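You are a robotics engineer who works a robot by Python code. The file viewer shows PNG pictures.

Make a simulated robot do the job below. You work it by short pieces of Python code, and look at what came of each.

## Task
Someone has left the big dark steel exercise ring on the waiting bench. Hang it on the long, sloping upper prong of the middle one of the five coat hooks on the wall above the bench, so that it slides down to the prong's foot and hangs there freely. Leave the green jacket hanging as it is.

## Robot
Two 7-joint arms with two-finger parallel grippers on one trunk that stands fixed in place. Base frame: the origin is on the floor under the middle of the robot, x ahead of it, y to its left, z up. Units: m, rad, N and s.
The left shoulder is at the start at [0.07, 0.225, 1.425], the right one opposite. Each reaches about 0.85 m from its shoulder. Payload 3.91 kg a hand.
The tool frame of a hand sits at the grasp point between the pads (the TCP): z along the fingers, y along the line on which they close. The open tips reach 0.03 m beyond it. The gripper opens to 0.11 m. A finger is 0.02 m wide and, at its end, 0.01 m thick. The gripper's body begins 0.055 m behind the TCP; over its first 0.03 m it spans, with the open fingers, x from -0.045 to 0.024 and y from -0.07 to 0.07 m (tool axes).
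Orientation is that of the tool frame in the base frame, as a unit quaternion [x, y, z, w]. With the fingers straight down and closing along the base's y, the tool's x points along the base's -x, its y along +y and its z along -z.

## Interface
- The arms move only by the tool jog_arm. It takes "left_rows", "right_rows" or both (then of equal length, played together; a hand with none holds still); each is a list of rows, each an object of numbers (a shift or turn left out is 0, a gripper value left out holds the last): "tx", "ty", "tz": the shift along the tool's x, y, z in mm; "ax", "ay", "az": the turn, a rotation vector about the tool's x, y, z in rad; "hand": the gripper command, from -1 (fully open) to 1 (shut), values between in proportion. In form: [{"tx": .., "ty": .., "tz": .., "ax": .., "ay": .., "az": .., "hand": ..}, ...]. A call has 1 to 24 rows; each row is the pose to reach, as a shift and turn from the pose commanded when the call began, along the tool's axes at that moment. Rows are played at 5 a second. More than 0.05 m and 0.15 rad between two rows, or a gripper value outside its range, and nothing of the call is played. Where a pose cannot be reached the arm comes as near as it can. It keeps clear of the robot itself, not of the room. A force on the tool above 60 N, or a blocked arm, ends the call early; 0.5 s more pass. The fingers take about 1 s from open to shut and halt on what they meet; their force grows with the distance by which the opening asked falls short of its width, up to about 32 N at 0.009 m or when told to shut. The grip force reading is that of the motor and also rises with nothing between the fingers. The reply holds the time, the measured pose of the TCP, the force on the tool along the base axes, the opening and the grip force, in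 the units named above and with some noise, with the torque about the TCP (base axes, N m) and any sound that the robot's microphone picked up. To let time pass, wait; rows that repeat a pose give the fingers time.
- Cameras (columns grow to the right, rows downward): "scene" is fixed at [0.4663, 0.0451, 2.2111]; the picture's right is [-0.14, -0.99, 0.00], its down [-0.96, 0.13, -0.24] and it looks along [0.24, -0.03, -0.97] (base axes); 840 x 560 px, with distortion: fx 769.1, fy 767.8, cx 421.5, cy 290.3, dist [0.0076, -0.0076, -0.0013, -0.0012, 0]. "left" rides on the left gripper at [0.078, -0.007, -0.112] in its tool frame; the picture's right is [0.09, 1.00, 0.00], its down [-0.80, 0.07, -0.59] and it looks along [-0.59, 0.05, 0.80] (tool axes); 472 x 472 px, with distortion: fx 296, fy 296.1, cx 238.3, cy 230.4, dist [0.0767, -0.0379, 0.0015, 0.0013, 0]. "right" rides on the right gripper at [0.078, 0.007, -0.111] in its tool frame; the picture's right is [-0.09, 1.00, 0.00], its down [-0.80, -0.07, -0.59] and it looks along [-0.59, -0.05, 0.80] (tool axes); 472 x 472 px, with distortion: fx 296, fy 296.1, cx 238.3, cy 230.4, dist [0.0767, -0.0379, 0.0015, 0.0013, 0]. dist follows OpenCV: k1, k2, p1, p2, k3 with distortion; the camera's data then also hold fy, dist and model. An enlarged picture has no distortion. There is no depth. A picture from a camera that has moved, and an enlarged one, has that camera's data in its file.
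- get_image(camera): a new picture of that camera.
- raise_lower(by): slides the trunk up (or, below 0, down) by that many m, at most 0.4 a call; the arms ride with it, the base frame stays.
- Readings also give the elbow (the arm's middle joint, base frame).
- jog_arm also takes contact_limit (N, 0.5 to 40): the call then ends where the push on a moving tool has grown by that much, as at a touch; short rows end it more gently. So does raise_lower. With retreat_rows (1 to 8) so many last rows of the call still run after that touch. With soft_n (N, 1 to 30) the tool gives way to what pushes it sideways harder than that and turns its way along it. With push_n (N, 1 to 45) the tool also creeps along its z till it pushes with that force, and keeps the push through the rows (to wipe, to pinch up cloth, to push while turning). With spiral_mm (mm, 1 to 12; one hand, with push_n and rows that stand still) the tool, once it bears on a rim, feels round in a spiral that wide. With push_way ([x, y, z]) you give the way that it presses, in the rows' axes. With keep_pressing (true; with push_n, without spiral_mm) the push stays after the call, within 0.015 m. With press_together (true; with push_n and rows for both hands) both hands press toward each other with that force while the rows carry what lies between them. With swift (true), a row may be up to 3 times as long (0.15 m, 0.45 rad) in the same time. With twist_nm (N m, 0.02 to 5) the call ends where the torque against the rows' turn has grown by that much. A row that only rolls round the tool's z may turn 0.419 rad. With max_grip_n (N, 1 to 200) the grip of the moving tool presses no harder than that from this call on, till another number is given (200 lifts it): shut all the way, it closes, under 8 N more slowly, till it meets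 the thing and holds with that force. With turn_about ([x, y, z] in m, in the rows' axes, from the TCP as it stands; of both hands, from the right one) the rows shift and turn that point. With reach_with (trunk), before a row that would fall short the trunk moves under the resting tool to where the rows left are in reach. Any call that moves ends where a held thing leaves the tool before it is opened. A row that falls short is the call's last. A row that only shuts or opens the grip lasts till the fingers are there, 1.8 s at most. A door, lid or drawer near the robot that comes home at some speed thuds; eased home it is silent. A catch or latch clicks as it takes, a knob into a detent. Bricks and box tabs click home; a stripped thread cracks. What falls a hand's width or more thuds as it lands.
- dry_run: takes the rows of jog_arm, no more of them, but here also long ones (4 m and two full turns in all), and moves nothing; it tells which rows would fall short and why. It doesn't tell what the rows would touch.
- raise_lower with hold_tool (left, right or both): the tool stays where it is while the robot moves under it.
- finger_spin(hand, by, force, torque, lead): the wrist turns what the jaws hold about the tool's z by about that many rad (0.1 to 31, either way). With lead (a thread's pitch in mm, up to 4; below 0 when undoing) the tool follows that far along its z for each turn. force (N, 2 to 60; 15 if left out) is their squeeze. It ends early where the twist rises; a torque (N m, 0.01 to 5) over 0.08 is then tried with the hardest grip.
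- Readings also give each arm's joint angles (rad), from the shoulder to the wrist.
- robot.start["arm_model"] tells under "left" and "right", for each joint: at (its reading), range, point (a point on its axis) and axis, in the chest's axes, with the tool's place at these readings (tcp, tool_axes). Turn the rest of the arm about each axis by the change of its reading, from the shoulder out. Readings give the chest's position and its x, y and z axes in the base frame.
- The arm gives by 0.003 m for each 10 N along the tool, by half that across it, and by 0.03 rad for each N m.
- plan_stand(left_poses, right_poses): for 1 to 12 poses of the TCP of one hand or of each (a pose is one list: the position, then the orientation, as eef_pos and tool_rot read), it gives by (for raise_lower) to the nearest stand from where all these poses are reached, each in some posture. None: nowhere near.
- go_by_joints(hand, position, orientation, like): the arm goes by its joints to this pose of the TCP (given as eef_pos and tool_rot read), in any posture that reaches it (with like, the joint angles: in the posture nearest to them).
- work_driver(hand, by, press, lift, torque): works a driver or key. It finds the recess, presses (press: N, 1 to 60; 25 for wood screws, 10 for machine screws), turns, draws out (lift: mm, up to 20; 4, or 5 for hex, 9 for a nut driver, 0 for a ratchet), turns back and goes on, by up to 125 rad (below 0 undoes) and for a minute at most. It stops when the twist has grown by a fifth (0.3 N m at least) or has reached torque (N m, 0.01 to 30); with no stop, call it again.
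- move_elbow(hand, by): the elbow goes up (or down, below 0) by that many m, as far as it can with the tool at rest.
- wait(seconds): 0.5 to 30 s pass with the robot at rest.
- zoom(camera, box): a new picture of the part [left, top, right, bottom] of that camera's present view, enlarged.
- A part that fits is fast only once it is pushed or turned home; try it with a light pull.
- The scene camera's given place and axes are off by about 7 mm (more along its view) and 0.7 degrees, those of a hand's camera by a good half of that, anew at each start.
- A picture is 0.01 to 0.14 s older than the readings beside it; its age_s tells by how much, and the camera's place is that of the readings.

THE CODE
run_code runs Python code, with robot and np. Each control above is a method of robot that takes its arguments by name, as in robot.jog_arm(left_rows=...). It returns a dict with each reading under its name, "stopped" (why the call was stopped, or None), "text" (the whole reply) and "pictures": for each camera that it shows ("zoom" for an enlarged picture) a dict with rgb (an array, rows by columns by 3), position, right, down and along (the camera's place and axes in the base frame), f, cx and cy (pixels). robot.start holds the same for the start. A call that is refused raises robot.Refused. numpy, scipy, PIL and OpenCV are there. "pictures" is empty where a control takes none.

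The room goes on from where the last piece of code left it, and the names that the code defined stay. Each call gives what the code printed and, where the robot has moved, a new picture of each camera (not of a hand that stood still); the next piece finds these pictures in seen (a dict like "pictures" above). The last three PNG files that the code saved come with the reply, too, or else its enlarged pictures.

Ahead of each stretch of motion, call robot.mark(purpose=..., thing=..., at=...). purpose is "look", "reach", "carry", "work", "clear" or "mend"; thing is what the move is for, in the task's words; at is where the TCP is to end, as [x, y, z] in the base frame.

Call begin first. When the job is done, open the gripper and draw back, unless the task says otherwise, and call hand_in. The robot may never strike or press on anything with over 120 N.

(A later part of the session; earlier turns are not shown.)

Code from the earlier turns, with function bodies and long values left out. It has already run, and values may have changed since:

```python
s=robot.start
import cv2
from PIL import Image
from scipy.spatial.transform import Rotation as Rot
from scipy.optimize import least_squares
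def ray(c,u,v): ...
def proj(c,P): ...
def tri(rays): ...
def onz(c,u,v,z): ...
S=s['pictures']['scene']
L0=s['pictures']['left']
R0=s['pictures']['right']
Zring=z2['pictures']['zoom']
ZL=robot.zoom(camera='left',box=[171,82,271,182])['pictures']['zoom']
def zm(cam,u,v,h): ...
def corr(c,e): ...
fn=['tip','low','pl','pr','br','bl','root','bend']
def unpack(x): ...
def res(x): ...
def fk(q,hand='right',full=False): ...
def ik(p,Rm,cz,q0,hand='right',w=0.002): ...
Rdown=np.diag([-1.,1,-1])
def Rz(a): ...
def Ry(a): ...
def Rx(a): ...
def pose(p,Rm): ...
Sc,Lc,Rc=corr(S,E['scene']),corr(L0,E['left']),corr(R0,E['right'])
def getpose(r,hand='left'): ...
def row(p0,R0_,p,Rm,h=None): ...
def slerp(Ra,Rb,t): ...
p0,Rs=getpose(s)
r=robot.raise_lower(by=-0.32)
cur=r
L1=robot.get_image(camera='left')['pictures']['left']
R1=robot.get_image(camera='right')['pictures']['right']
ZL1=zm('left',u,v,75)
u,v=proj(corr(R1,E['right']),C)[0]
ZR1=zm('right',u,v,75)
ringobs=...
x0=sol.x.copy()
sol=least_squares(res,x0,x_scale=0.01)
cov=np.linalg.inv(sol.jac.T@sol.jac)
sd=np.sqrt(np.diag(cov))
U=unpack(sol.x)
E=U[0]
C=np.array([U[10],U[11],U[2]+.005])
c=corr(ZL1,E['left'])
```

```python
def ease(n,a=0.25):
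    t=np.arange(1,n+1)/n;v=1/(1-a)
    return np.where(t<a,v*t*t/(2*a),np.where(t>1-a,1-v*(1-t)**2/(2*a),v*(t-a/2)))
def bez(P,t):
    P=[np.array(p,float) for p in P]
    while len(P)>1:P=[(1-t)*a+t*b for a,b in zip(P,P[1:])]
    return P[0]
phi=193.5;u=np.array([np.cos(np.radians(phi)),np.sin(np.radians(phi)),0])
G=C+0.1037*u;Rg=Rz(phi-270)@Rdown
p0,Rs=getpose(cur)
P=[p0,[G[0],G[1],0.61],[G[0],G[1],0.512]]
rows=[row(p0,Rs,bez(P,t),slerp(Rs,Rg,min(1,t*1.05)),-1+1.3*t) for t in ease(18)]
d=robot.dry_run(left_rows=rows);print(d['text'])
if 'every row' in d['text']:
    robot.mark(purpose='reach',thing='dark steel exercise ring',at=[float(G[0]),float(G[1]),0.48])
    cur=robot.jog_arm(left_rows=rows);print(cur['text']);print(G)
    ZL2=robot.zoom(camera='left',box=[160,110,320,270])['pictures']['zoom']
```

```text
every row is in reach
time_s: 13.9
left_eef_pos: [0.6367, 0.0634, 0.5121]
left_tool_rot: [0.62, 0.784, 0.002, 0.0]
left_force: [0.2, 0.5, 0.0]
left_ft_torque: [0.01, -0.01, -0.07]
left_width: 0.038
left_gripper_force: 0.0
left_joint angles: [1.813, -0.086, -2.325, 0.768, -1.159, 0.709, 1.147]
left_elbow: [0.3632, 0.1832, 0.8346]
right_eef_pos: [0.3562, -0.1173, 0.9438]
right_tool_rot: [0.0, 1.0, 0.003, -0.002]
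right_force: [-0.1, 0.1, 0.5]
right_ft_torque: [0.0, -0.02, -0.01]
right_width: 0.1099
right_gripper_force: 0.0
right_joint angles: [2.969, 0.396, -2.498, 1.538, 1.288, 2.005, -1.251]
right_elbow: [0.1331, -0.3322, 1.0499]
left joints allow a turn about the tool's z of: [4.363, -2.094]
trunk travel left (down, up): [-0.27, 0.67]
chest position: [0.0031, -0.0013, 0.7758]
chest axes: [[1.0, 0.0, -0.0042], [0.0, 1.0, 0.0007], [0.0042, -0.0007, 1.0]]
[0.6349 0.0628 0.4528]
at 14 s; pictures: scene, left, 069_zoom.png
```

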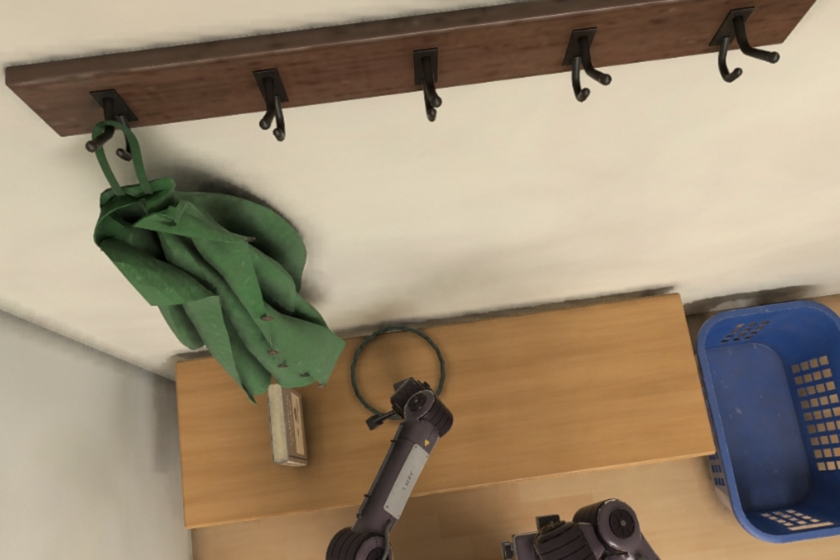

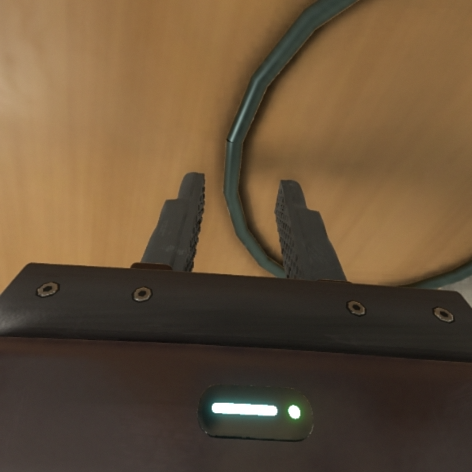

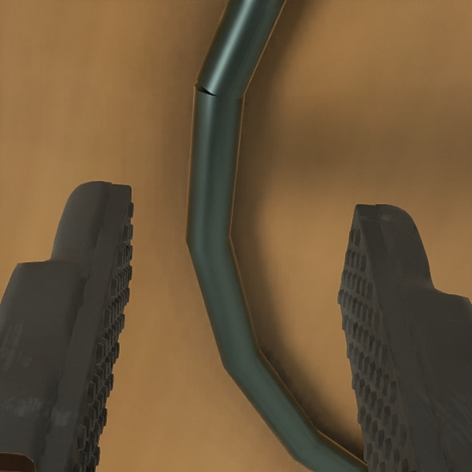

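```python
L2=seen['left']
cmdp,cmdR=np.array([G[0],G[1],0.512]),Rg
pm,Rm=getpose(cur)
for nm,c in(('corr',corr(ZL2,E['left'])),('raw',ZL2)):
    for z in(0.4528,0.455):
        V=np.array([onz(c,*uv,z) for uv in[(219,93),(209,238),(240,358),(304,443)]])
        print(nm,z,(V-pm)@Rm,np.linalg.norm(np.diff(V,axis=0),axis=1))
    # finger tip corners (camera side), on tool x=+0.01
    for uv in[(131,185),(356,205)]:
        o,d=ray(c,*uv);o=Rm.T@(o-pm);d=Rm.T@d
        print('tip',o+d*(0.01-o[0])/d[0], o+d*(0.03-o[2])/d[2])
c=corr(L2,E['left'])
V=np.array([onz(c,*uv,.4528) for uv in[(313,17),(262,79),(235,141),(231,190),(242,231),(263,260)]]);print(V,np.linalg.norm(V-C,axis=1))
```

```text
corr 0.4528 [[ 0.0144 -0.0057  0.0593]
 [-0.0182 -0.0053  0.0592]
 [-0.0501  0.0046  0.0592]
 [-0.076   0.0238  0.0592]] [0.0325 0.0335 0.0322]
corr 0.455 [[ 0.0151 -0.0058  0.0571]
 [-0.0169 -0.0053  0.057 ]
 [-0.0485  0.0044  0.057 ]
 [-0.074   0.0234  0.057 ]] [0.0321 0.0331 0.0318]
tip [ 0.01   -0.0196  0.0241] [ 0.0071 -0.0201  0.03  ]
tip [0.01   0.0185 0.0238] [0.007  0.0197 0.03  ]
raw 0.4528 [[ 0.0156 -0.0038  0.0593]
 [-0.0171 -0.0034  0.0592]
 [-0.0495  0.0065  0.0592]
 [-0.0757  0.0259  0.0592]] [0.0327 0.0338 0.0326]
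raw 0.455 [[ 0.0164 -0.0039  0.0571]
 [-0.0159 -0.0035  0.0571]
 [-0.0478  0.0064  0.057 ]
 [-0.0737  0.0254  0.057 ]] [0.0323 0.0334 0.0322]
tip [ 0.01   -0.0182  0.0268] [ 0.0084 -0.0185  0.03  ]
tip [0.01   0.0208 0.026 ] [0.008  0.0216 0.03  ]
[[ 0.6445  0.1423  0.4528]
 [ 0.6315  0.1116  0.4528]
 [ 0.6282  0.0769  0.4528]
 [ 0.6357  0.0456  0.4528]
 [ 0.6532  0.0166  0.4528]
 [ 0.6774 -0.0044  0.4528]] [0.1067 0.1071 0.108  0.1082 0.1085 0.1085]
at 14 s; pictures: none, as the robot has not moved
```

```python
off=Rg@np.array([-0.0015,-0.005,0])
rows=[];zs=[0.508,0.504,0.4995,0.495,0.4905,0.487,0.4845]+list(np.arange(0.483,0.4665,-0.001))
for i,z in enumerate(zs):
    p=cmdp+off*min(1,(i+1)/4);p[2]=z;rows.append(row(cmdp,cmdR,p,Rg))
print(len(rows))
cur=robot.jog_arm(left_rows=rows,contact_limit=3);print(cur['text'])
ZL3=robot.zoom(camera='left',box=[160,110,320,270])['pictures']['zoom']
```

```text
24
time_s: 17.1
left_eef_pos: [0.6294, 0.0611, 0.4805]
left_tool_rot: [0.62, 0.784, 0.002, 0.0]
left_force: [0.6, 0.3, 0.5]
left_ft_torque: [-0.01, 0.02, 0.0]
left_width: 0.038
left_gripper_force: 0.1
left_joint angles: [1.742, -0.07, -2.265, 0.763, -1.166, 0.613, 1.136]
left_elbow: [0.367, 0.1897, 0.8133]
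right_eef_pos: [0.3563, -0.1171, 0.9438]
right_tool_rot: [0.0, 1.0, 0.002, -0.002]
right_force: [0.1, 0.2, -0.4]
right_ft_torque: [0.03, 0.03, 0.01]
right_width: 0.1099
right_gripper_force: 0.0
right_joint angles: [2.969, 0.396, -2.494, 1.536, 1.279, 2.007, -1.258]
right_elbow: [0.1354, -0.3305, 1.0482]
left joints allow a turn about the tool's z of: [4.363, -2.094]
trunk travel left (down, up): [-0.27, 0.67]
chest position: [0.0034, -0.0006, 0.7746]
chest axes: [[1.0, 0.0001, -0.0042], [-0.0001, 1.0, 0.0006], [0.0042, -0.0006, 1.0]]
stopped in row 14 (left hand): the force on the tool changed by as much as was asked; the commanded pose now lies on the row's line, as far along as the tool got
at 17 s; pictures: scene, left, 072_zoom.png
```

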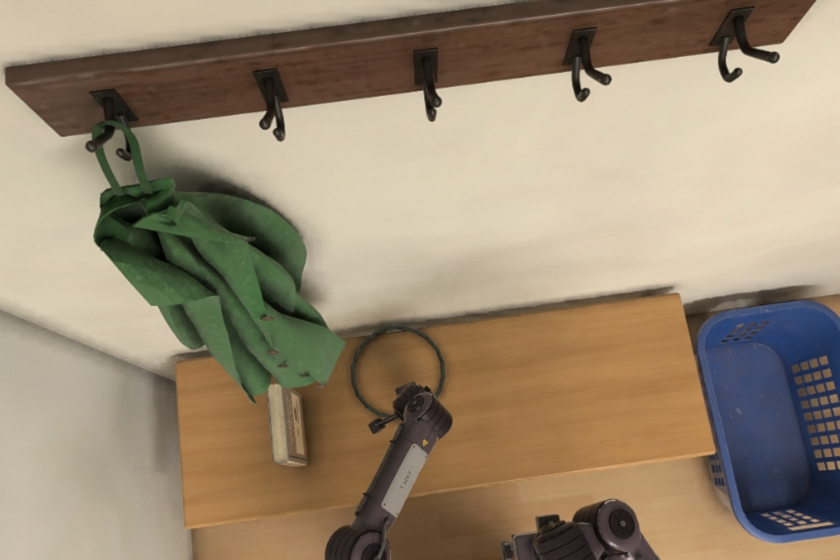

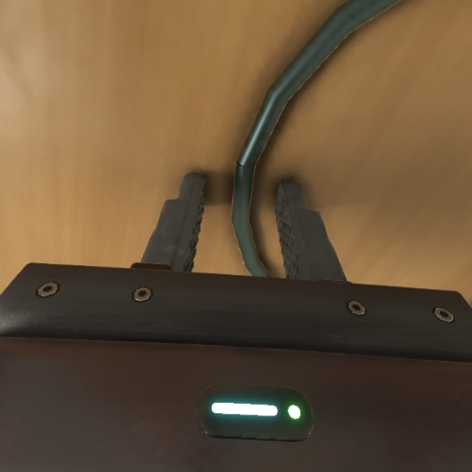

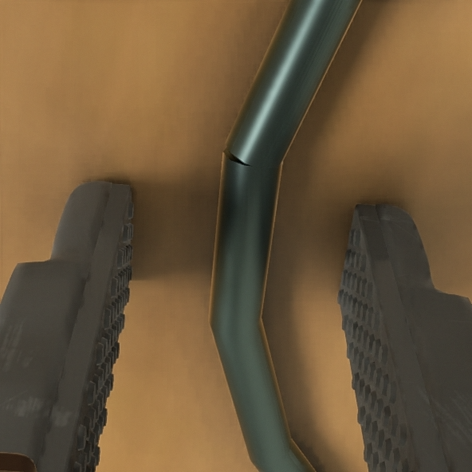

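```python
cur=robot.jog_arm(left_rows=[dict(hand=1)]*3);print(cur['text'][:330])
pg,Rgm=getpose(cur);grip=cur
ZL4=robot.zoom(camera='left',box=[160,110,320,270])['pictures']['zoom'];L4=robot.get_image(camera='left')['pictures']['left']
if cur['left_width']>0.005:
    robot.mark(purpose='carry',thing='dark steel exercise ring',at=[0.79,-0.025,1.41])
    cur=robot.jog_arm(left_rows=[dict(tz=-z) for z in(2,6,11,15,17,17)]);print(cur['text'][:330],cur['stopped'])
    ZL5=robot.zoom(camera='left',box=[160,110,320,270])['pictures']['zoom'];L5=robot.get_image(camera='left')['pictures']['left']
    Image.fromarray(np.vstack([np.hstack([L4['rgb'],L5['rgb']]),np.hstack([ZL4['rgb'],ZL5['rgb']])])).save('cmp.png')
```

```text
time_s: 18.3
left_eef_pos: [0.6292, 0.0614, 0.4806]
left_tool_rot: [0.62, 0.784, 0.002, 0.0]
left_force: [0.5, 0.6, 1.0]
left_mean force: [0.35, 0.04, 0.63]
left_ft_torque: [-0.02, 0.01, 0.0]
left_width: 0.0089
left_gripper_force: 32.0
left_joint angles: [1.742, -0.068, -2.265, 0.763, -1.166, 0.613, 1.134]
left_elbow: [0.367, 0.
time_s: 19.8
left_eef_pos: [0.6294, 0.0609, 0.4983]
left_tool_rot: [0.62, 0.785, 0.001, -0.001]
left_force: [0.5, -0.2, -0.7]
left_ft_torque: [-0.03, 0.03, 0.0]
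left_width: 0.0089
left_gripper_force: 31.5
left_joint angles: [1.777, -0.063, -2.253, 0.777, -1.196, 0.628, 1.126]
left_elbow: [0.3664, 0.1911, 0.8261]
right_eef_pos: [ None
at 20 s; pictures: scene, left, cmp.png
```

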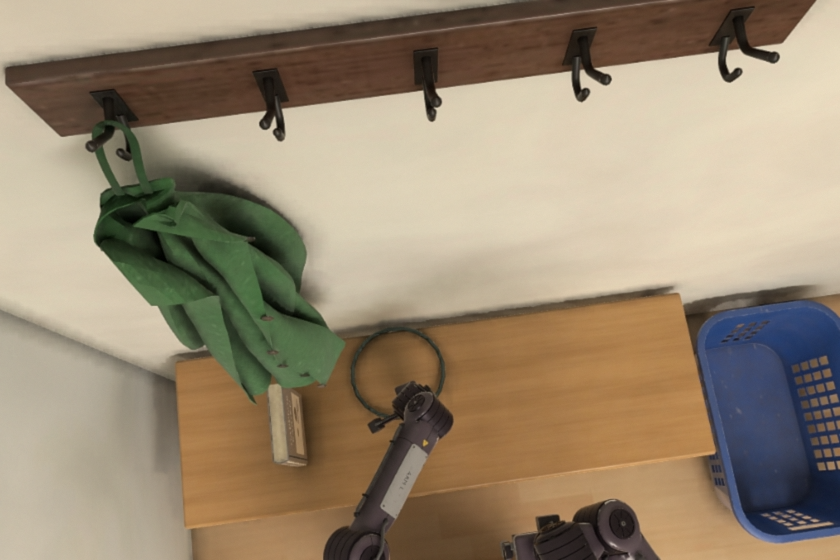

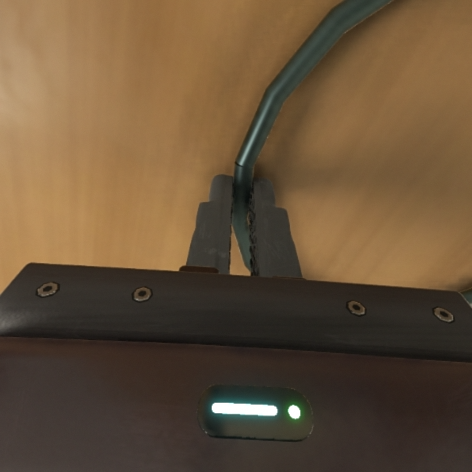

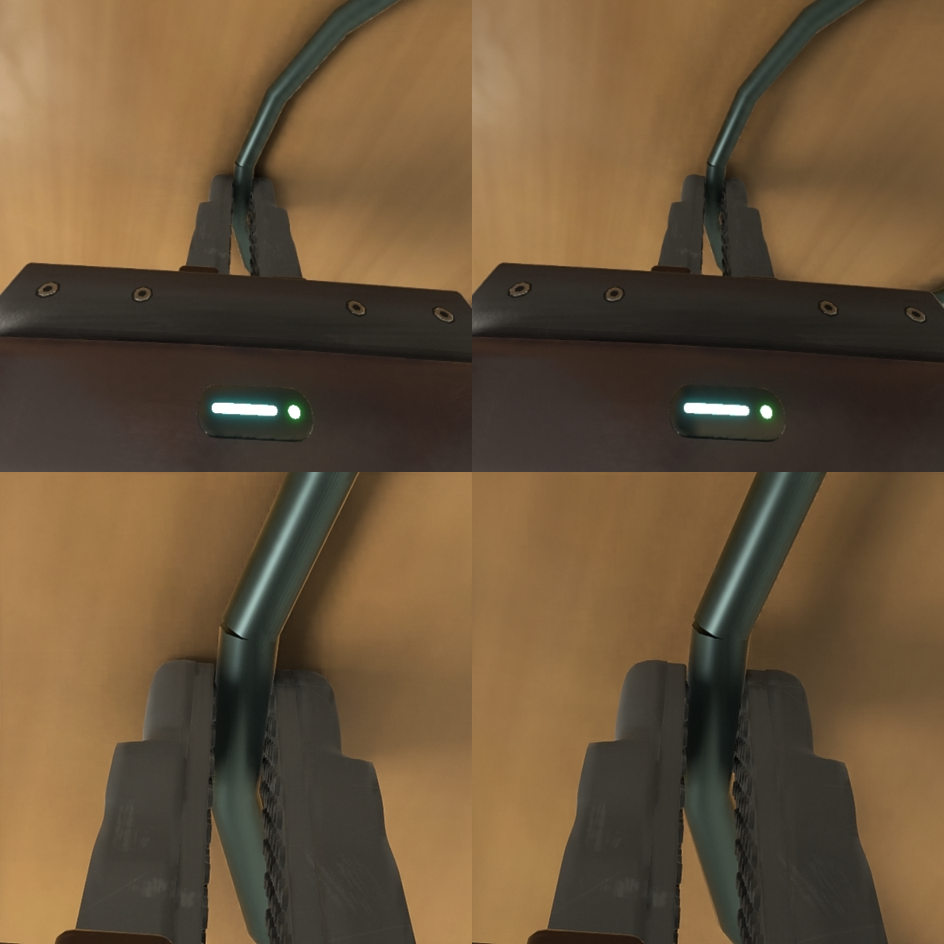

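```python
r=robot.zoom(camera='scene',box=[330,305,470,445]);Zring2=r['pictures']['zoom'];print(r['text'])
L6=robot.get_image(camera='left')['pictures']['left']
a=np.hstack([np.array(Image.fromarray(x['rgb']).crop((230,0,472,330)).resize((484,660),Image.LANCZOS)) for x in(L4,L5,L6)])
Image.fromarray(a).save('cmp.png')
Image.fromarray(np.hstack([Zring['rgb'][40:500,180:640],Zring2['rgb'][40:500,180:640]])).save('cmp2.png')
```

```text
4.02 times; it has an f, cx and cy of its own
at 20 s; pictures: cmp.png, cmp2.png
```

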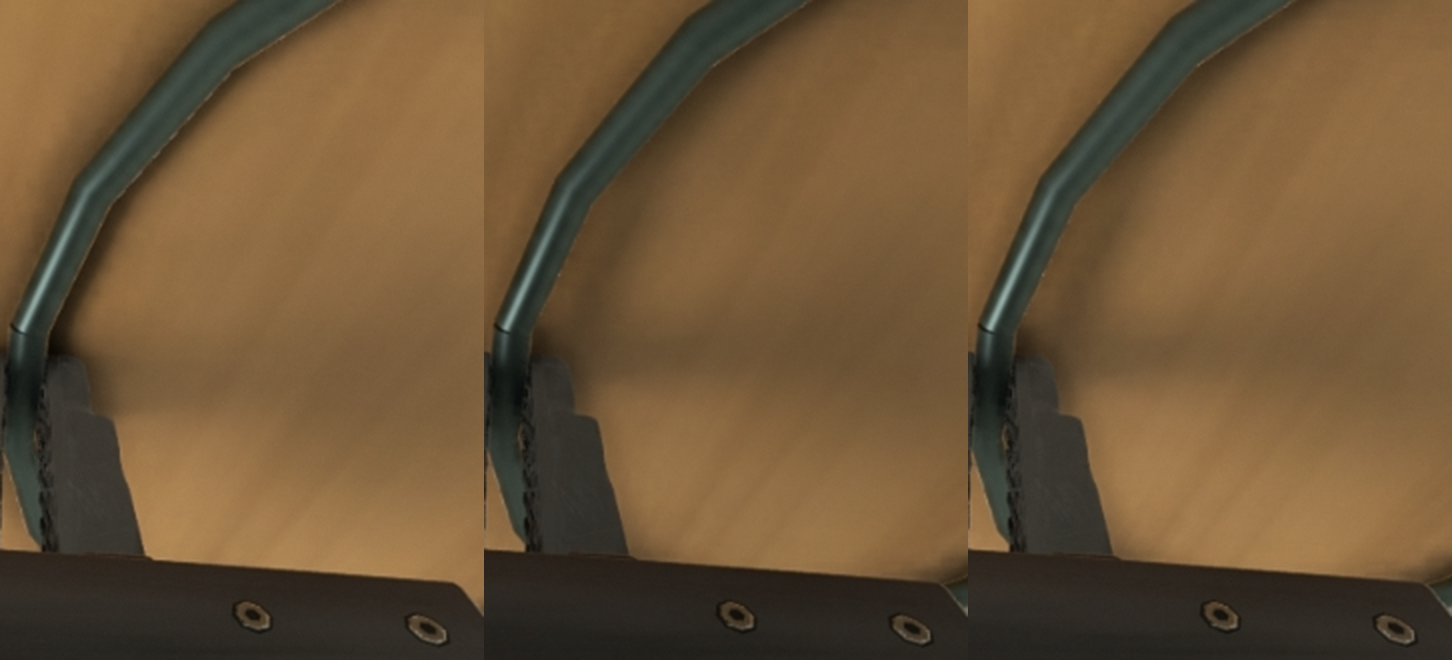

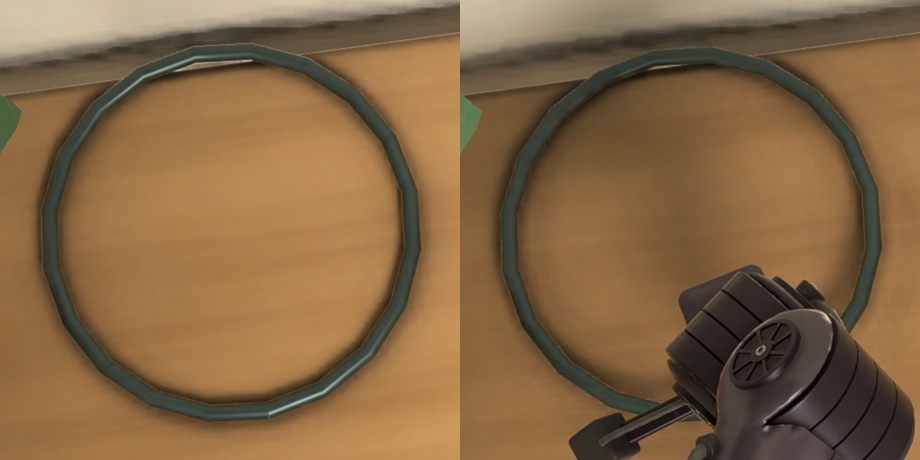

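```python
def ringtool(tilt,x0=0.0,z0=0.0255,roll=0,twist=0,R=0.1048):
    a=np.radians(-90+9+18*np.arange(20))
    V=np.stack([R*np.cos(a),R*np.sin(a)+R*np.cos(np.radians(9)),0*a],1)
    V=V+[x0,0,0]
    return V@(Rz(roll)@Ry(twist)@Rx(tilt)).T+[0,0,z0]
pm,Rm=getpose(cur)
c=corr(L5,E['left'])
for tilt in(0,2,4,5,6):
    uv=proj(c,pm+ringtool(tilt)@Rm.T);print(tilt,uv[[0,1,2,3]].round(1).tolist(),uv[[11,12,13]].round(1).tolist())
ZL6=robot.zoom(camera='left',box=[392,240,472,320])['pictures']['zoom']
im=ZL6['rgb'].copy()
for tilt,col in((0,(255,0,0)),(2.5,(255,255,0)),(5,(0,255,0))):
    uv=proj(corr(ZL6,E['left']),pm+ringtool(tilt)@Rm.T);cv2.polylines(im,[uv[9:17].astype(np.int32)],False,col,1)
Image.fromarray(im).save('ov.png')
```

```text
0 [[243.0, 164.6], [274.3, 97.1], [338.6, 23.1], [434.5, -39.3]] [[549.2, 286.3], [493.9, 311.6], [440.6, 326.2]]
2 [[243.0, 164.6], [274.2, 96.9], [337.9, 23.0], [431.5, -38.7]] [[540.3, 278.3], [487.5, 304.3], [436.4, 319.9]]
4 [[243.0, 164.6], [274.1, 96.7], [337.0, 22.9], [428.4, -38.1]] [[531.5, 270.8], [481.1, 297.2], [432.1, 313.9]]
5 [[243.0, 164.6], [274.0, 96.6], [336.6, 22.8], [426.8, -37.9]] [[527.1, 267.1], [477.9, 293.8], [429.9, 310.9]]
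6 [[243.0, 164.6], [273.9, 96.5], [336.1, 22.7], [425.2, -37.6]] [[522.8, 263.6], [474.7, 290.5], [427.8, 308.1]]
at 20 s; pictures: ov.png
```

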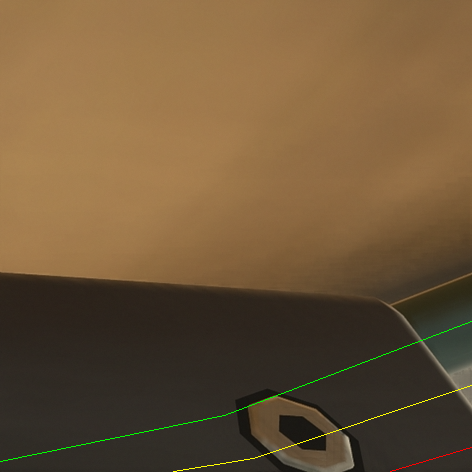

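```python
r=robot.wait(seconds=1.0);print(r['text']);cur=r
ZL7=robot.zoom(camera='left',box=[160,110,320,270])['pictures']['zoom']
a=np.hstack([np.array(Image.fromarray(x['rgb']).crop((130,130,350,330)).resize((660,600),Image.LANCZOS)) for x in(ZL4,ZL7)])
a=np.clip((a/255.)**0.6*300,0,255).astype(np.uint8)
Image.fromarray(a).save('cmp.png')
```

```text
time_s: 20.8
left_eef_pos: [0.6295, 0.0608, 0.4981]
left_tool_rot: [0.62, 0.785, 0.001, -0.001]
left_force: [-0.5, 0.5, -1.4]
left_mean force: [-0.3, 0.16, -0.66]
left_ft_torque: [-0.01, -0.01, -0.01]
left_width: 0.0088
left_gripper_force: 31.6
left_joint angles: [1.777, -0.063, -2.253, 0.778, -1.194, 0.627, 1.127]
left_elbow: [0.3609, 0.1926, 0.8235]
right_eef_pos: [0.3563, -0.1173, 0.9438]
right_tool_rot: [0.0, 1.0, 0.002, -0.002]
right_force: [0.3, -0.3, -0.9]
right_mean force: [0.17, -0.1, 0.17]
right_ft_torque: [-0.04, 0.01, 0.01]
right_width: 0.1099
right_gripper_force: 0.0
right_joint angles: [2.969, 0.398, -2.494, 1.536, 1.279, 2.007, -1.257]
right_elbow: [0.1354, -0.3305, 1.0482]
trunk travel left (down, up): [-0.27, 0.67]
chest position: [0.0034, -0.0006, 0.7747]
chest axes: [[1.0, 0.0, -0.0043], [0.0, 1.0, 0.0006], [0.0043, -0.0006, 1.0]]
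at 21 s; pictures: scene, cmp.png
```

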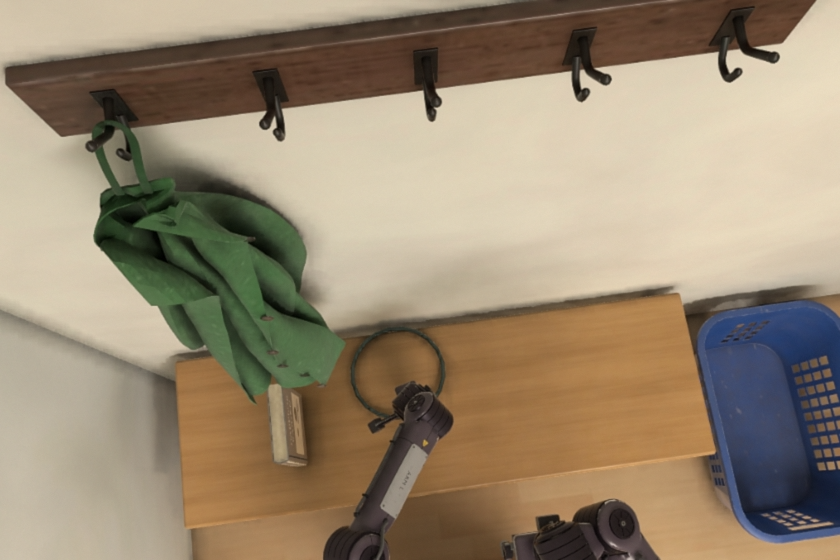

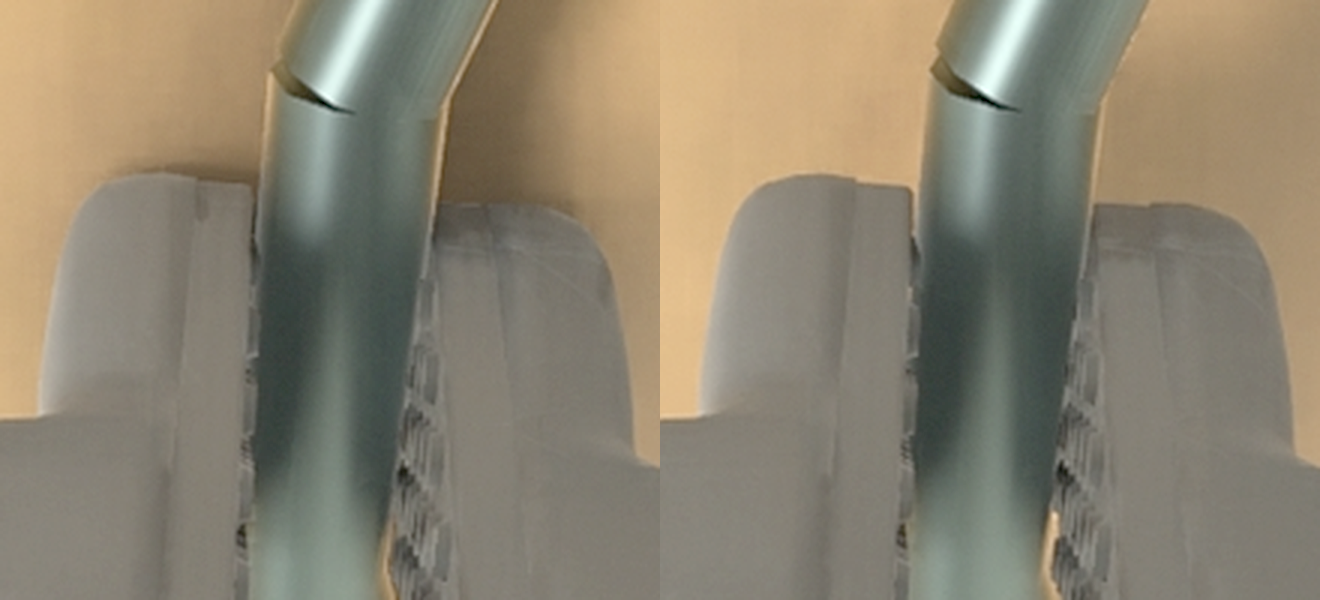

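```python
Sc=corr(S,E['scene'])
for uv in[(305,245),(285,215),(300,290),(345,342),(175,182)]:
    o,d=ray(Sc,*uv);print(uv,[(o+d*(x-o[0])/d[0]).round(3) for x in(0.72,0.78,0.85)])
ZT=0.0255
pm,Rm=getpose(cur);g0=pm+ZT*Rg[:,2]
def ss(t,a,b):
    x=np.clip((t-a)/(b-a),0,1);k=0.25;v=1/(1-k)
    return float(v*x*x/(2*k) if x<k else (1-v*(1-x)**2/(2*k) if x>1-k else v*(x-k/2)))
def path(t):
    g=bez([g0,[0.625,0.05,0.68],[0.625,0.0,0.90],[0.71,-0.052,1.012]],t)
    Rm=Rx(30*ss(t,.5,1))@Ry(-90*ss(t,.08,.9))@Rz(-76.5-13.5*ss(t,0,.5))@Rdown
    return g-ZT*Rm[:,2],Rm
pA,RA=path(0);pE,RE=path(1)
rows=[row(pA,RA,*path(t)) for t in np.linspace(0,1,21)[1:]]+[row(pA,RA,pE+[.11,0,.01],RE),row(pA,RA,pE+[.11,0,-.07],RE),row(pA,RA,pE+[-.03,0.03,-.06],RE)]
print(robot.dry_run(left_rows=rows)['text'])
q=np.array(cur['left_joint angles'])
for t in np.linspace(0,1,11):
    p,R_=path(t);q,e=ik(p,R_,0.7747,q);P=fk(q,'left',True)[2] if False else None
q=np.array(cur['left_joint angles'])
for t in np.linspace(0,1,11):
    p,R_=path(t);q,e=ik(p,R_,0.7747,q,'left');P=fk(q,'left',True)[2]+[0.008,0,.7747]
    print(round(t,1),p.round(3),q.round(2),round(e,4),'elb',P[3].round(2),'j5',P[4].round(2),'cam',(p+R_@[.1,0,-.111]).round(2))
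```

```text
(305, 245) [array([0.72 , 0.14 , 1.476]), array([0.78 , 0.162, 1.301]), array([0.85 , 0.188, 1.098])]
(285, 215) [array([0.72 , 0.143, 1.565]), array([0.78 , 0.167, 1.412]), array([0.85 , 0.194, 1.233])]
(300, 290) [array([0.72 , 0.172, 1.311]), array([0.78 , 0.202, 1.098]), array([0.85 , 0.237, 0.849])]
(345, 342) [array([0.72 , 0.156, 0.957]), array([0.78 , 0.182, 0.66 ]), array([0.85 , 0.213, 0.314])]
(175, 182) [array([0.72 , 0.21 , 1.664]), array([0.78 , 0.249, 1.534]), array([0.85 , 0.295, 1.382])]
left hand would fall short: row 13, 14 (row 13: the arm would meet the other arm; short by 0.018 m and 0.105 rad; another posture of the arm reaches the last pose; with reach_with the robot looks for a place from which the rows are in reach)
0.0 [0.63  0.061 0.498] [ 1.77 -0.06 -2.25  0.78 -1.19  0.63  1.13] 0.0 elb [0.37 0.19 0.82] j5 [0.6  0.03 0.75] cam [0.61 0.16 0.61]
0.1 [0.628 0.056 0.561] [ 1.89 -0.08 -2.25  0.79 -1.27  0.71  1.08] 0.0 elb [0.36 0.19 0.86] j5 [0.59 0.02 0.81] cam [0.61 0.15 0.67]
0.2 [0.626 0.05  0.623] [ 2.03 -0.02 -2.18  0.93 -1.29  0.66  1.07] 0.0 elb [0.35 0.2  0.9 ] j5 [0.57 0.02 0.87] cam [0.6  0.15 0.73]
0.3 [0.621 0.042 0.684] [ 2.18  0.1  -2.08  1.19 -1.24  0.46  1.18] 0.0 elb [0.33 0.24 0.94] j5 [0.52 0.03 0.92] cam [0.58 0.14 0.79]
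0.4 [0.618 0.031 0.741] [ 2.31  0.17 -2.03  1.39 -1.18  0.25  1.26] 0.0 elb [0.3  0.26 0.97] j5 [0.46 0.03 0.96] cam [0.56 0.13 0.83]
0.5 [0.618 0.02  0.796] [ 2.41  0.19 -2.    1.52 -1.15  0.05  1.33] 0.0 elb [0.28 0.26 0.99] j5 [0.42 0.02 0.98] cam [0.54 0.12 0.87]
0.6 [0.621 0.006 0.846] [ 2.49  0.15 -2.02  1.56 -1.13 -0.14  1.37] 0.0 elb [0.26 0.25 1.01] j5 [0.4  0.   0.98] cam [0.52 0.1  0.9 ]
0.7 [ 0.63  -0.008  0.891] [ 2.56  0.07 -2.07  1.56 -1.09 -0.34  1.32] 0.0 elb [0.25 0.23 1.02] j5 [ 0.38 -0.02  0.98] cam [0.52 0.08 0.94]
0.8 [ 0.643 -0.022  0.934] [ 2.6   0.01 -2.14  1.52 -0.99 -0.45  1.18] 0.0 elb [0.24 0.21 1.03] j5 [ 0.39 -0.03  0.98] cam [0.53 0.07 0.97]
0.9 [ 0.661 -0.036  0.975] [ 2.62 -0.05 -2.19  1.38 -0.9  -0.4   0.99] 0.0 elb [0.23 0.19 1.03] j5 [ 0.4  -0.03  1.  ] cam [0.55 0.05 1.02]
1.0 [ 0.684 -0.052  1.012] [ 2.59 -0.14 -2.22  1.15 -0.85 -0.29  0.84] 0.0 elb [0.24 0.17 1.02] j5 [ 0.42 -0.05  1.03] cam [0.57 0.03 1.06]
at 21 s; pictures: scene
```

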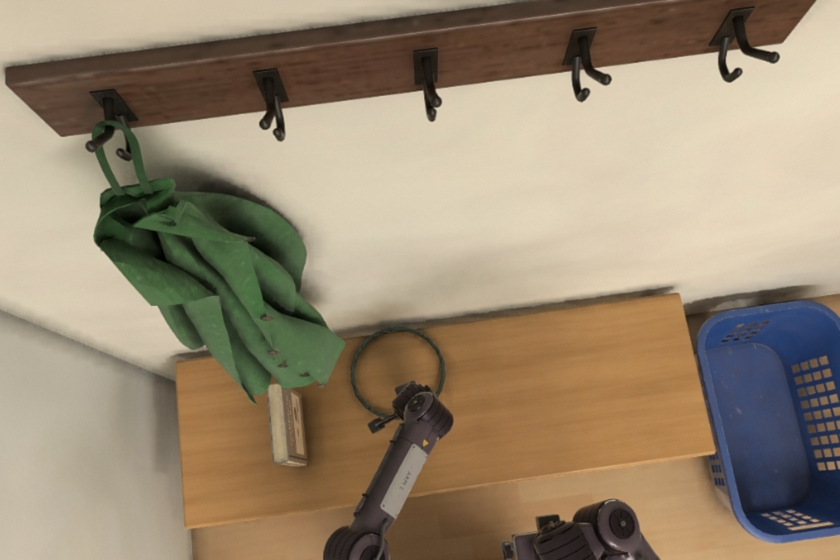

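```python
def path(t):
    g=bez([g0,[0.635,0.035,0.68],[0.705,-0.02,0.87],[0.715,-0.052,1.012]],t)
    Rm=Rx(30*ss(t,.5,1))@Ry(-90*ss(t,.12,1.0))@Rz(-76.5-13.5*ss(t,0,.5))@Rdown
    return g-ZT*Rm[:,2],Rm
pA,RA=path(0);pE,RE=path(1)
rows=[row(pA,RA,*path(t)) for t in np.linspace(0,1,21)[1:]]+[row(pA,RA,pE+[.11,0,.01],RE),row(pA,RA,pE+[.11,0,-.07],RE),row(pA,RA,pE+[0,0.0,-.06],RE)]
d=robot.dry_run(left_rows=rows);print(d['text'])
if 'every row' in d['text']:
    T1=0.19
    cur=robot.jog_arm(left_rows=[row(pA,RA,*path(T1*t)) for t in ease(9)]);print(cur['text'][:330],cur['stopped'])
    ZL8=robot.zoom(camera='left',box=[160,110,320,270])['pictures']['zoom']
    a=np.hstack([np.array(Image.fromarray(x['rgb']).crop((130,100,350,400)).resize((660,900),Image.LANCZOS)) for x in(ZL4,ZL8)])
    Image.fromarray(np.clip((a/255.)**0.6*300,0,255).astype(np.uint8)).save('cmp.png')
```

```text
left hand would fall short: row 16, 17, 18, 19, 20, 21 (row 16: the arm would meet the other arm; short by 0.004 m and 0.017 rad; another posture of the arm reaches the last pose; with reach_with the robot looks for a place from which the rows are in reach)
at 21 s; pictures: scene
```

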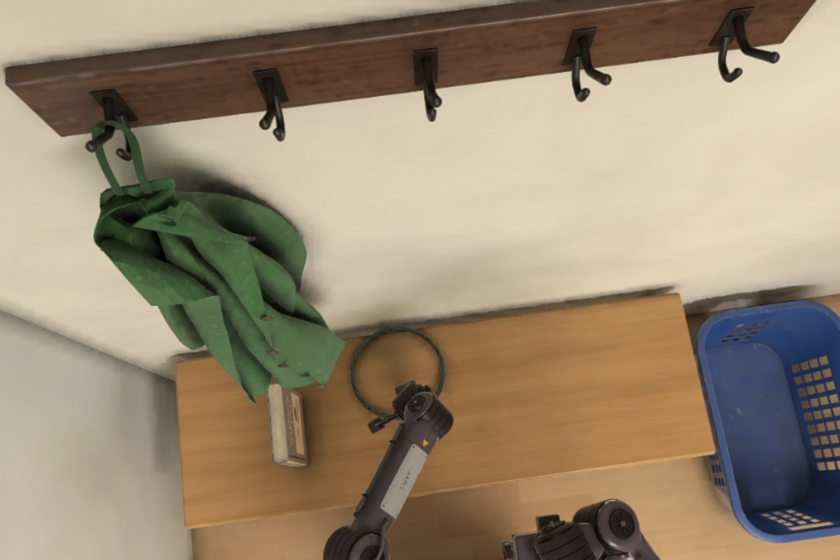

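```python
def path(t):
    g=bez([g0,[0.635,0.04,0.68],[0.70,0.03,0.87],[0.712,0.05,1.012]],t)
    Rm=Rx(-30*ss(t,.3,.85))@Ry(-90*ss(t,.12,1.0))@Rz(-76.5-13.5*ss(t,0,.5))@Rdown
    return g-ZT*Rm[:,2],Rm
pA,RA=path(0);pE,RE=path(1)
rows=[row(pA,RA,*path(t)) for t in np.linspace(0,1,21)[1:]]+[row(pA,RA,pE+[.11,0,.01],RE),row(pA,RA,pE+[.11,0,-.07],RE),row(pA,RA,pE+[-.04,0.0,-.06],RE)]
d=robot.dry_run(left_rows=rows);print(d['text'])
if 'every row' in d['text']:
    T1=0.19
    robot.mark(purpose='carry',thing='dark steel exercise ring',at=[0.79,0.05,1.605])
    cur=robot.jog_arm(left_rows=[row(pA,RA,*path(T1*t)) for t in ease(9)]);print(cur['text'][:330],cur['stopped'])
    ZL8=robot.zoom(camera='left',box=[160,110,320,270])['pictures']['zoom']
    a=np.hstack([np.array(Image.fromarray(x['rgb']).crop((130,100,350,400)).resize((660,900),Image.LANCZOS)) for x in(ZL4,ZL8)])
    Image.fromarray(np.clip((a/255.)**0.6*300,0,255).astype(np.uint8)).save('cmp.png')
```

```text
every row is in reach
time_s: 23.0
left_eef_pos: [0.6388, 0.0493, 0.6144]
left_tool_rot: [0.65, 0.76, 0.008, 0.011]
left_force: [0.7, 0.0, -1.5]
left_ft_torque: [-0.01, 0.08, 0.0]
left_width: 0.0088
left_gripper_force: 31.6
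left_joint angles: [1.991, -0.161, -2.389, 0.714, -1.262, 0.908, 1.014]
left_elbow: [0.3416, 0.1616, 0.8806]
right_eef_pos: [0.3 None
at 23 s; pictures: scene, left, cmp.png
```

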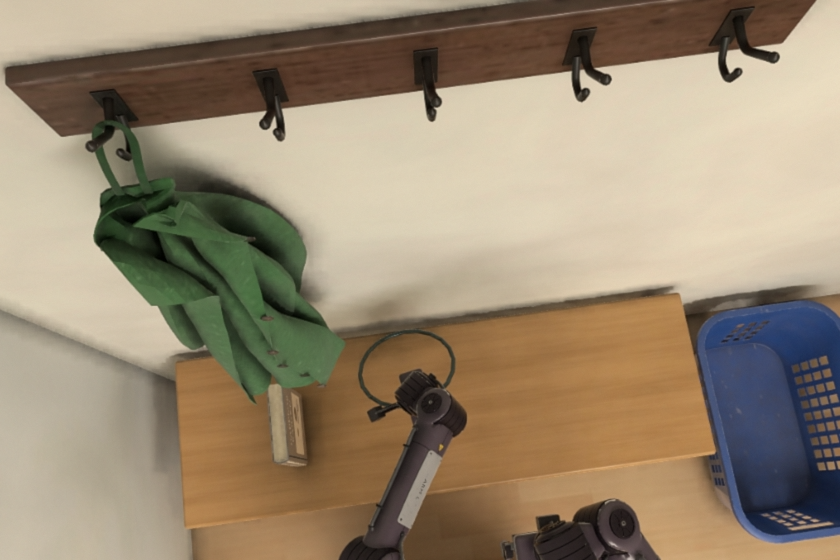

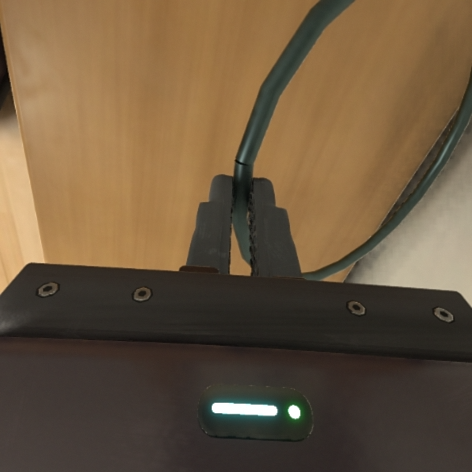

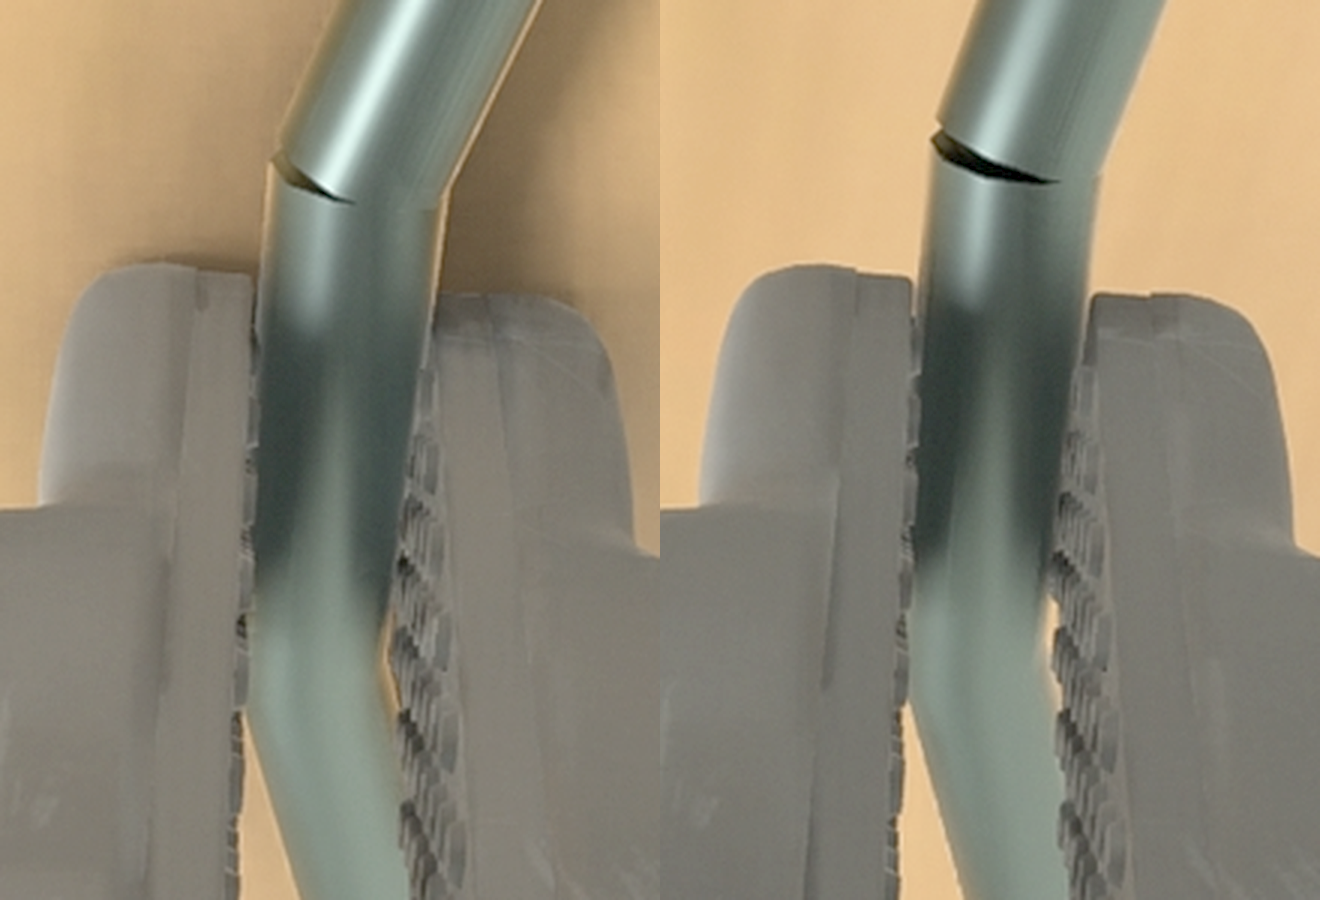

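```python
L8=seen['left']
L9=robot.get_image(camera='left')['pictures']['left']
ZL9=robot.zoom(camera='left',box=[160,110,320,270])['pictures']['zoom']
Zring3=robot.zoom(camera='scene',box=[330,305,470,445])['pictures']['zoom']
pm,Rm=getpose(cur)
ims=[]
for L in(L8,L9):
    im=cv2.resize(L['rgb'],None,fx=2,fy=2,interpolation=cv2.INTER_CUBIC)
    for tilt,col in((25,(255,0,0)),(30,(255,255,0)),(35,(0,255,0)),(42,(0,128,255))):
        uv=proj(corr(L,E['left']),pm+ringtool(tilt)@Rm.T)*2+.5
        cv2.polylines(im,[np.roll(uv,-8,0)[:17].astype(np.int32)],False,col,1)
    ims.append(im)
Image.fromarray(np.hstack(ims)).save('ov.png')
a=np.hstack([np.array(Image.fromarray(x['rgb']).crop((130,100,350,400)).resize((660,900),Image.LANCZOS)) for x in(ZL8,ZL9)])
Image.fromarray(np.clip((a/255.)**0.6*300,0,255).astype(np.uint8)).save('cmp.png')
Image.fromarray(Zring3['rgb']).save('sc.png')
```

```text
at 23 s; pictures: ov.png, cmp.png, sc.png
```

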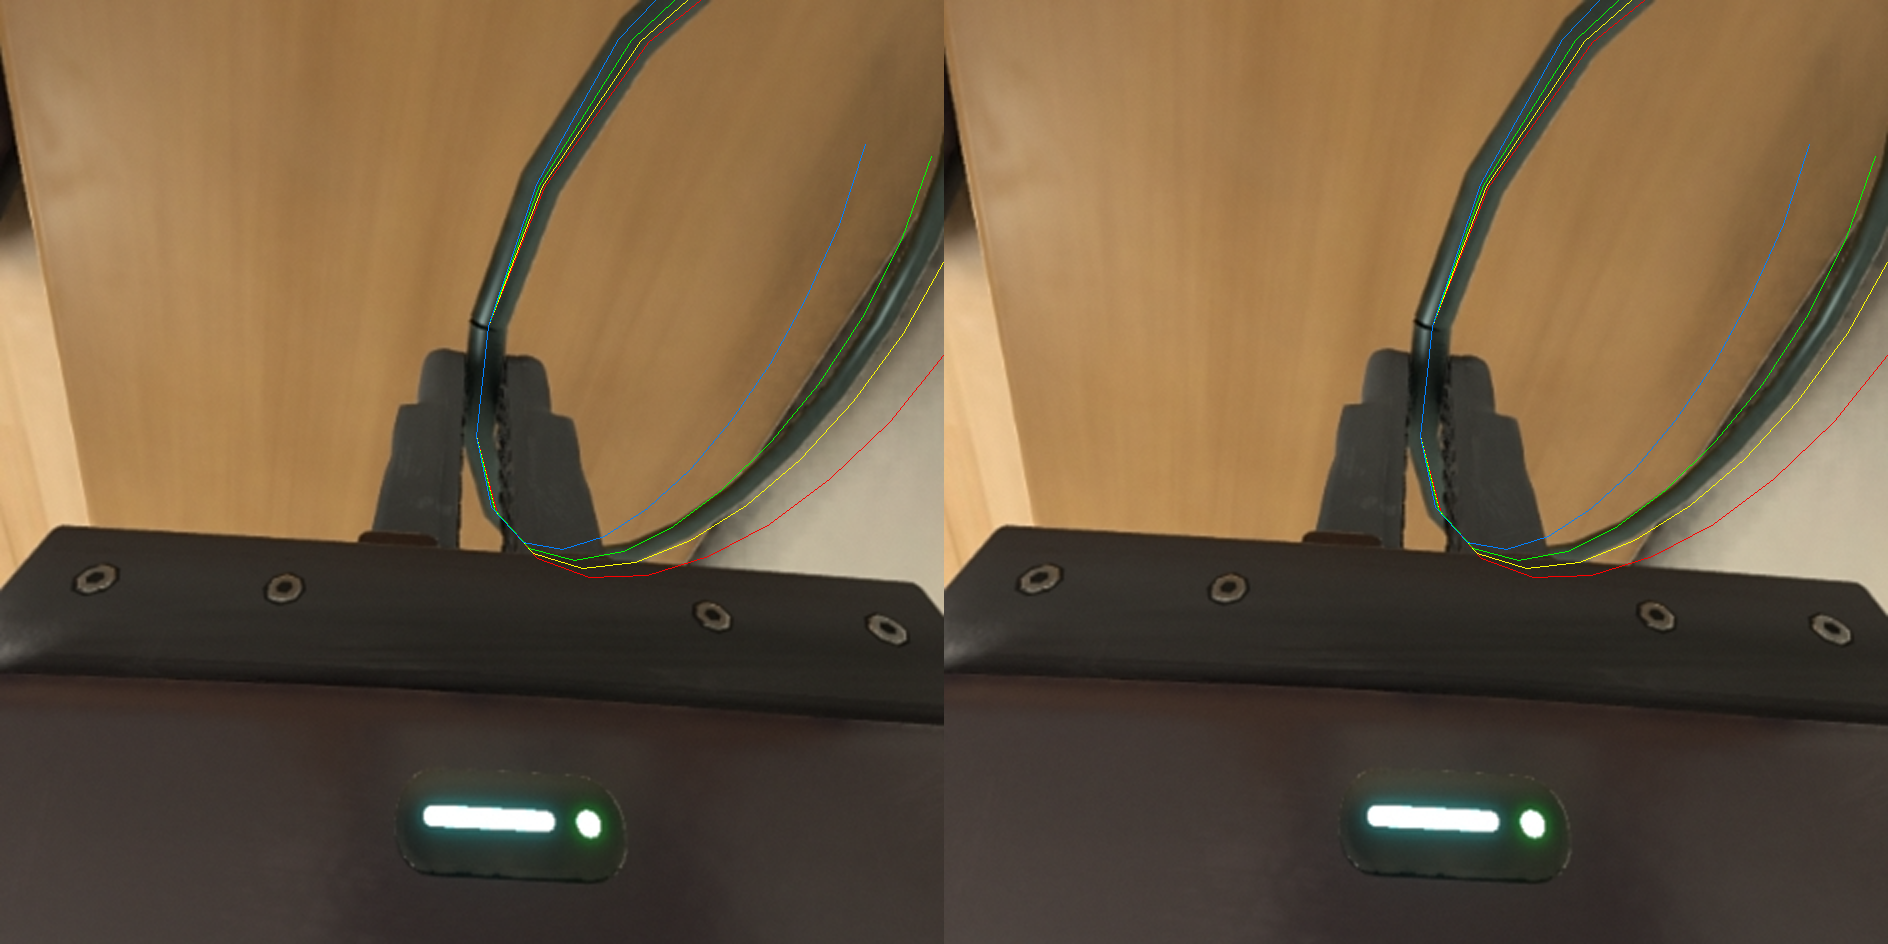

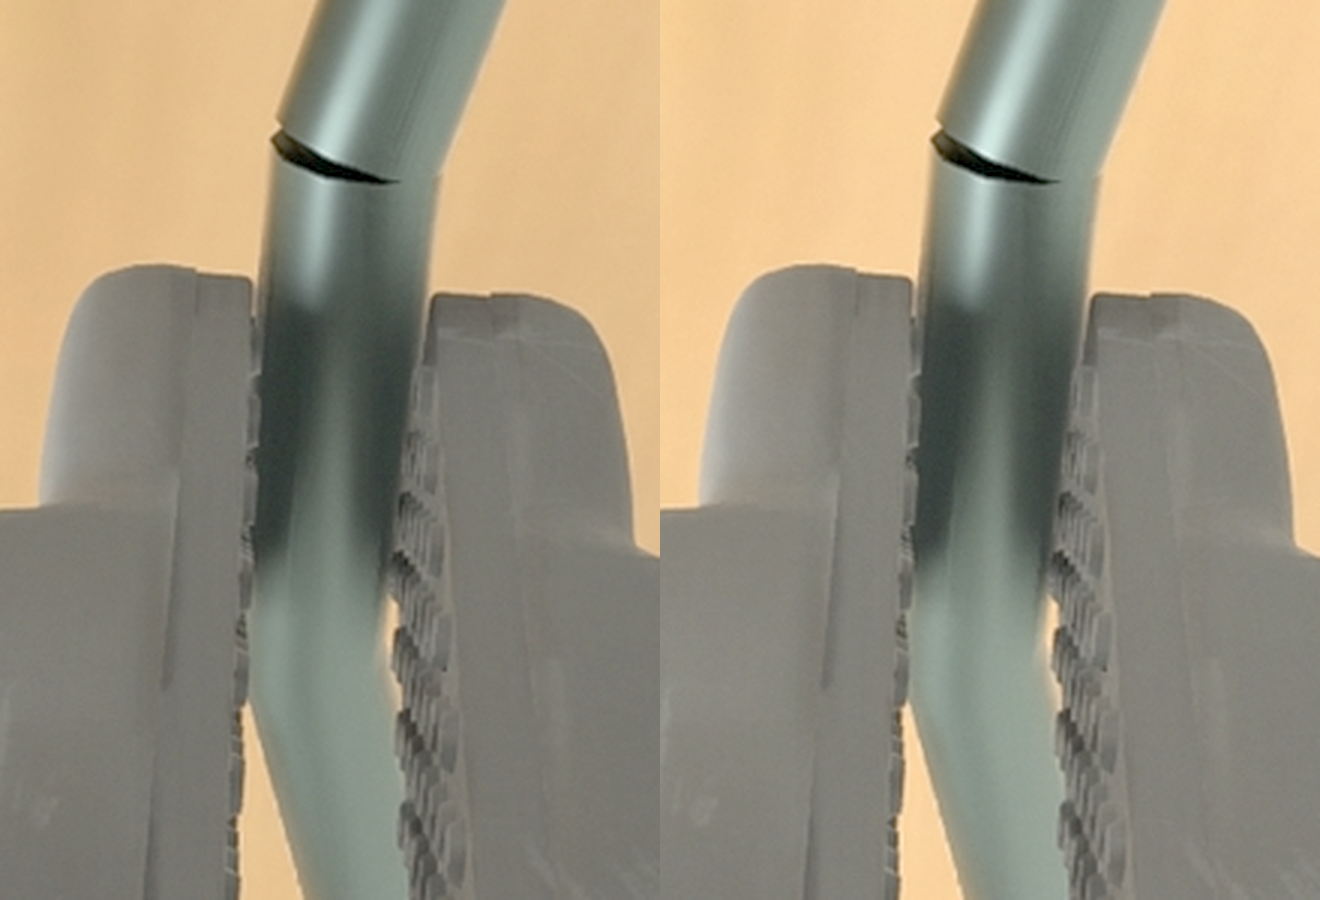

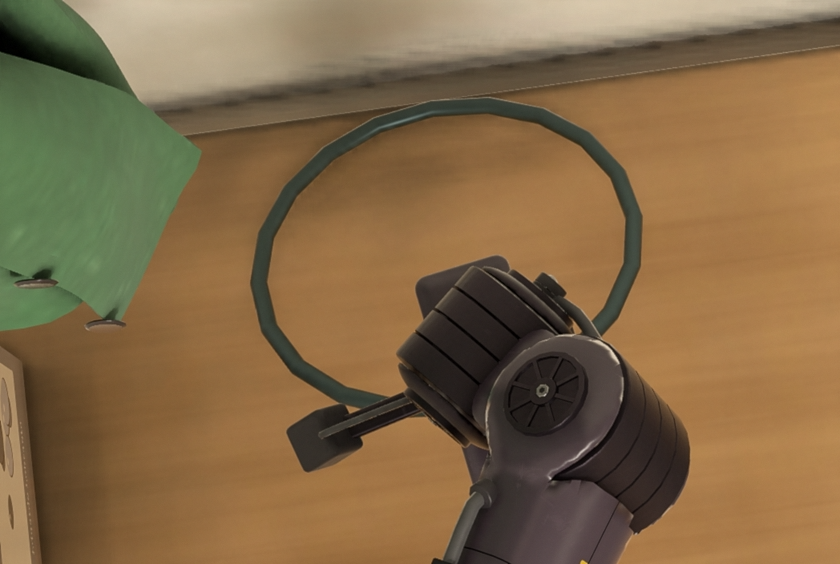

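```python
r=robot.get_image(camera='right');print(r.keys(),r['text']);R2=r['pictures']['right']
u,v=proj(corr(R2,E['right']),pm+0.027*Rm[:,2])[0];print(u,v)
ZR2=zm('right',u,v,36)
Image.fromarray(np.clip((cv2.resize(ZR2['rgb'],None,fx=2,fy=2,interpolation=cv2.INTER_CUBIC)/255.)**0.7*280,0,255).astype(np.uint8)).save('r.png')
ZA=robot.zoom(camera='left',box=[210,0,390,180])['pictures']['zoom']
ZB2=robot.zoom(camera='left',box=[272,90,472,290])['pictures']['zoom']
for n,z in(('a',ZA),('b',ZB2)):Image.fromarray(cv2.resize(z['rgb'],None,fx=2,fy=2,interpolation=cv2.INTER_CUBIC)).save(n+'.png')
```

```text
dict_keys(['stopped', 'text', 'taken', 'pictures']) taken
335.7436793599785 233.20240900820642
at 23 s; pictures: r.png, a.png, b.png
```

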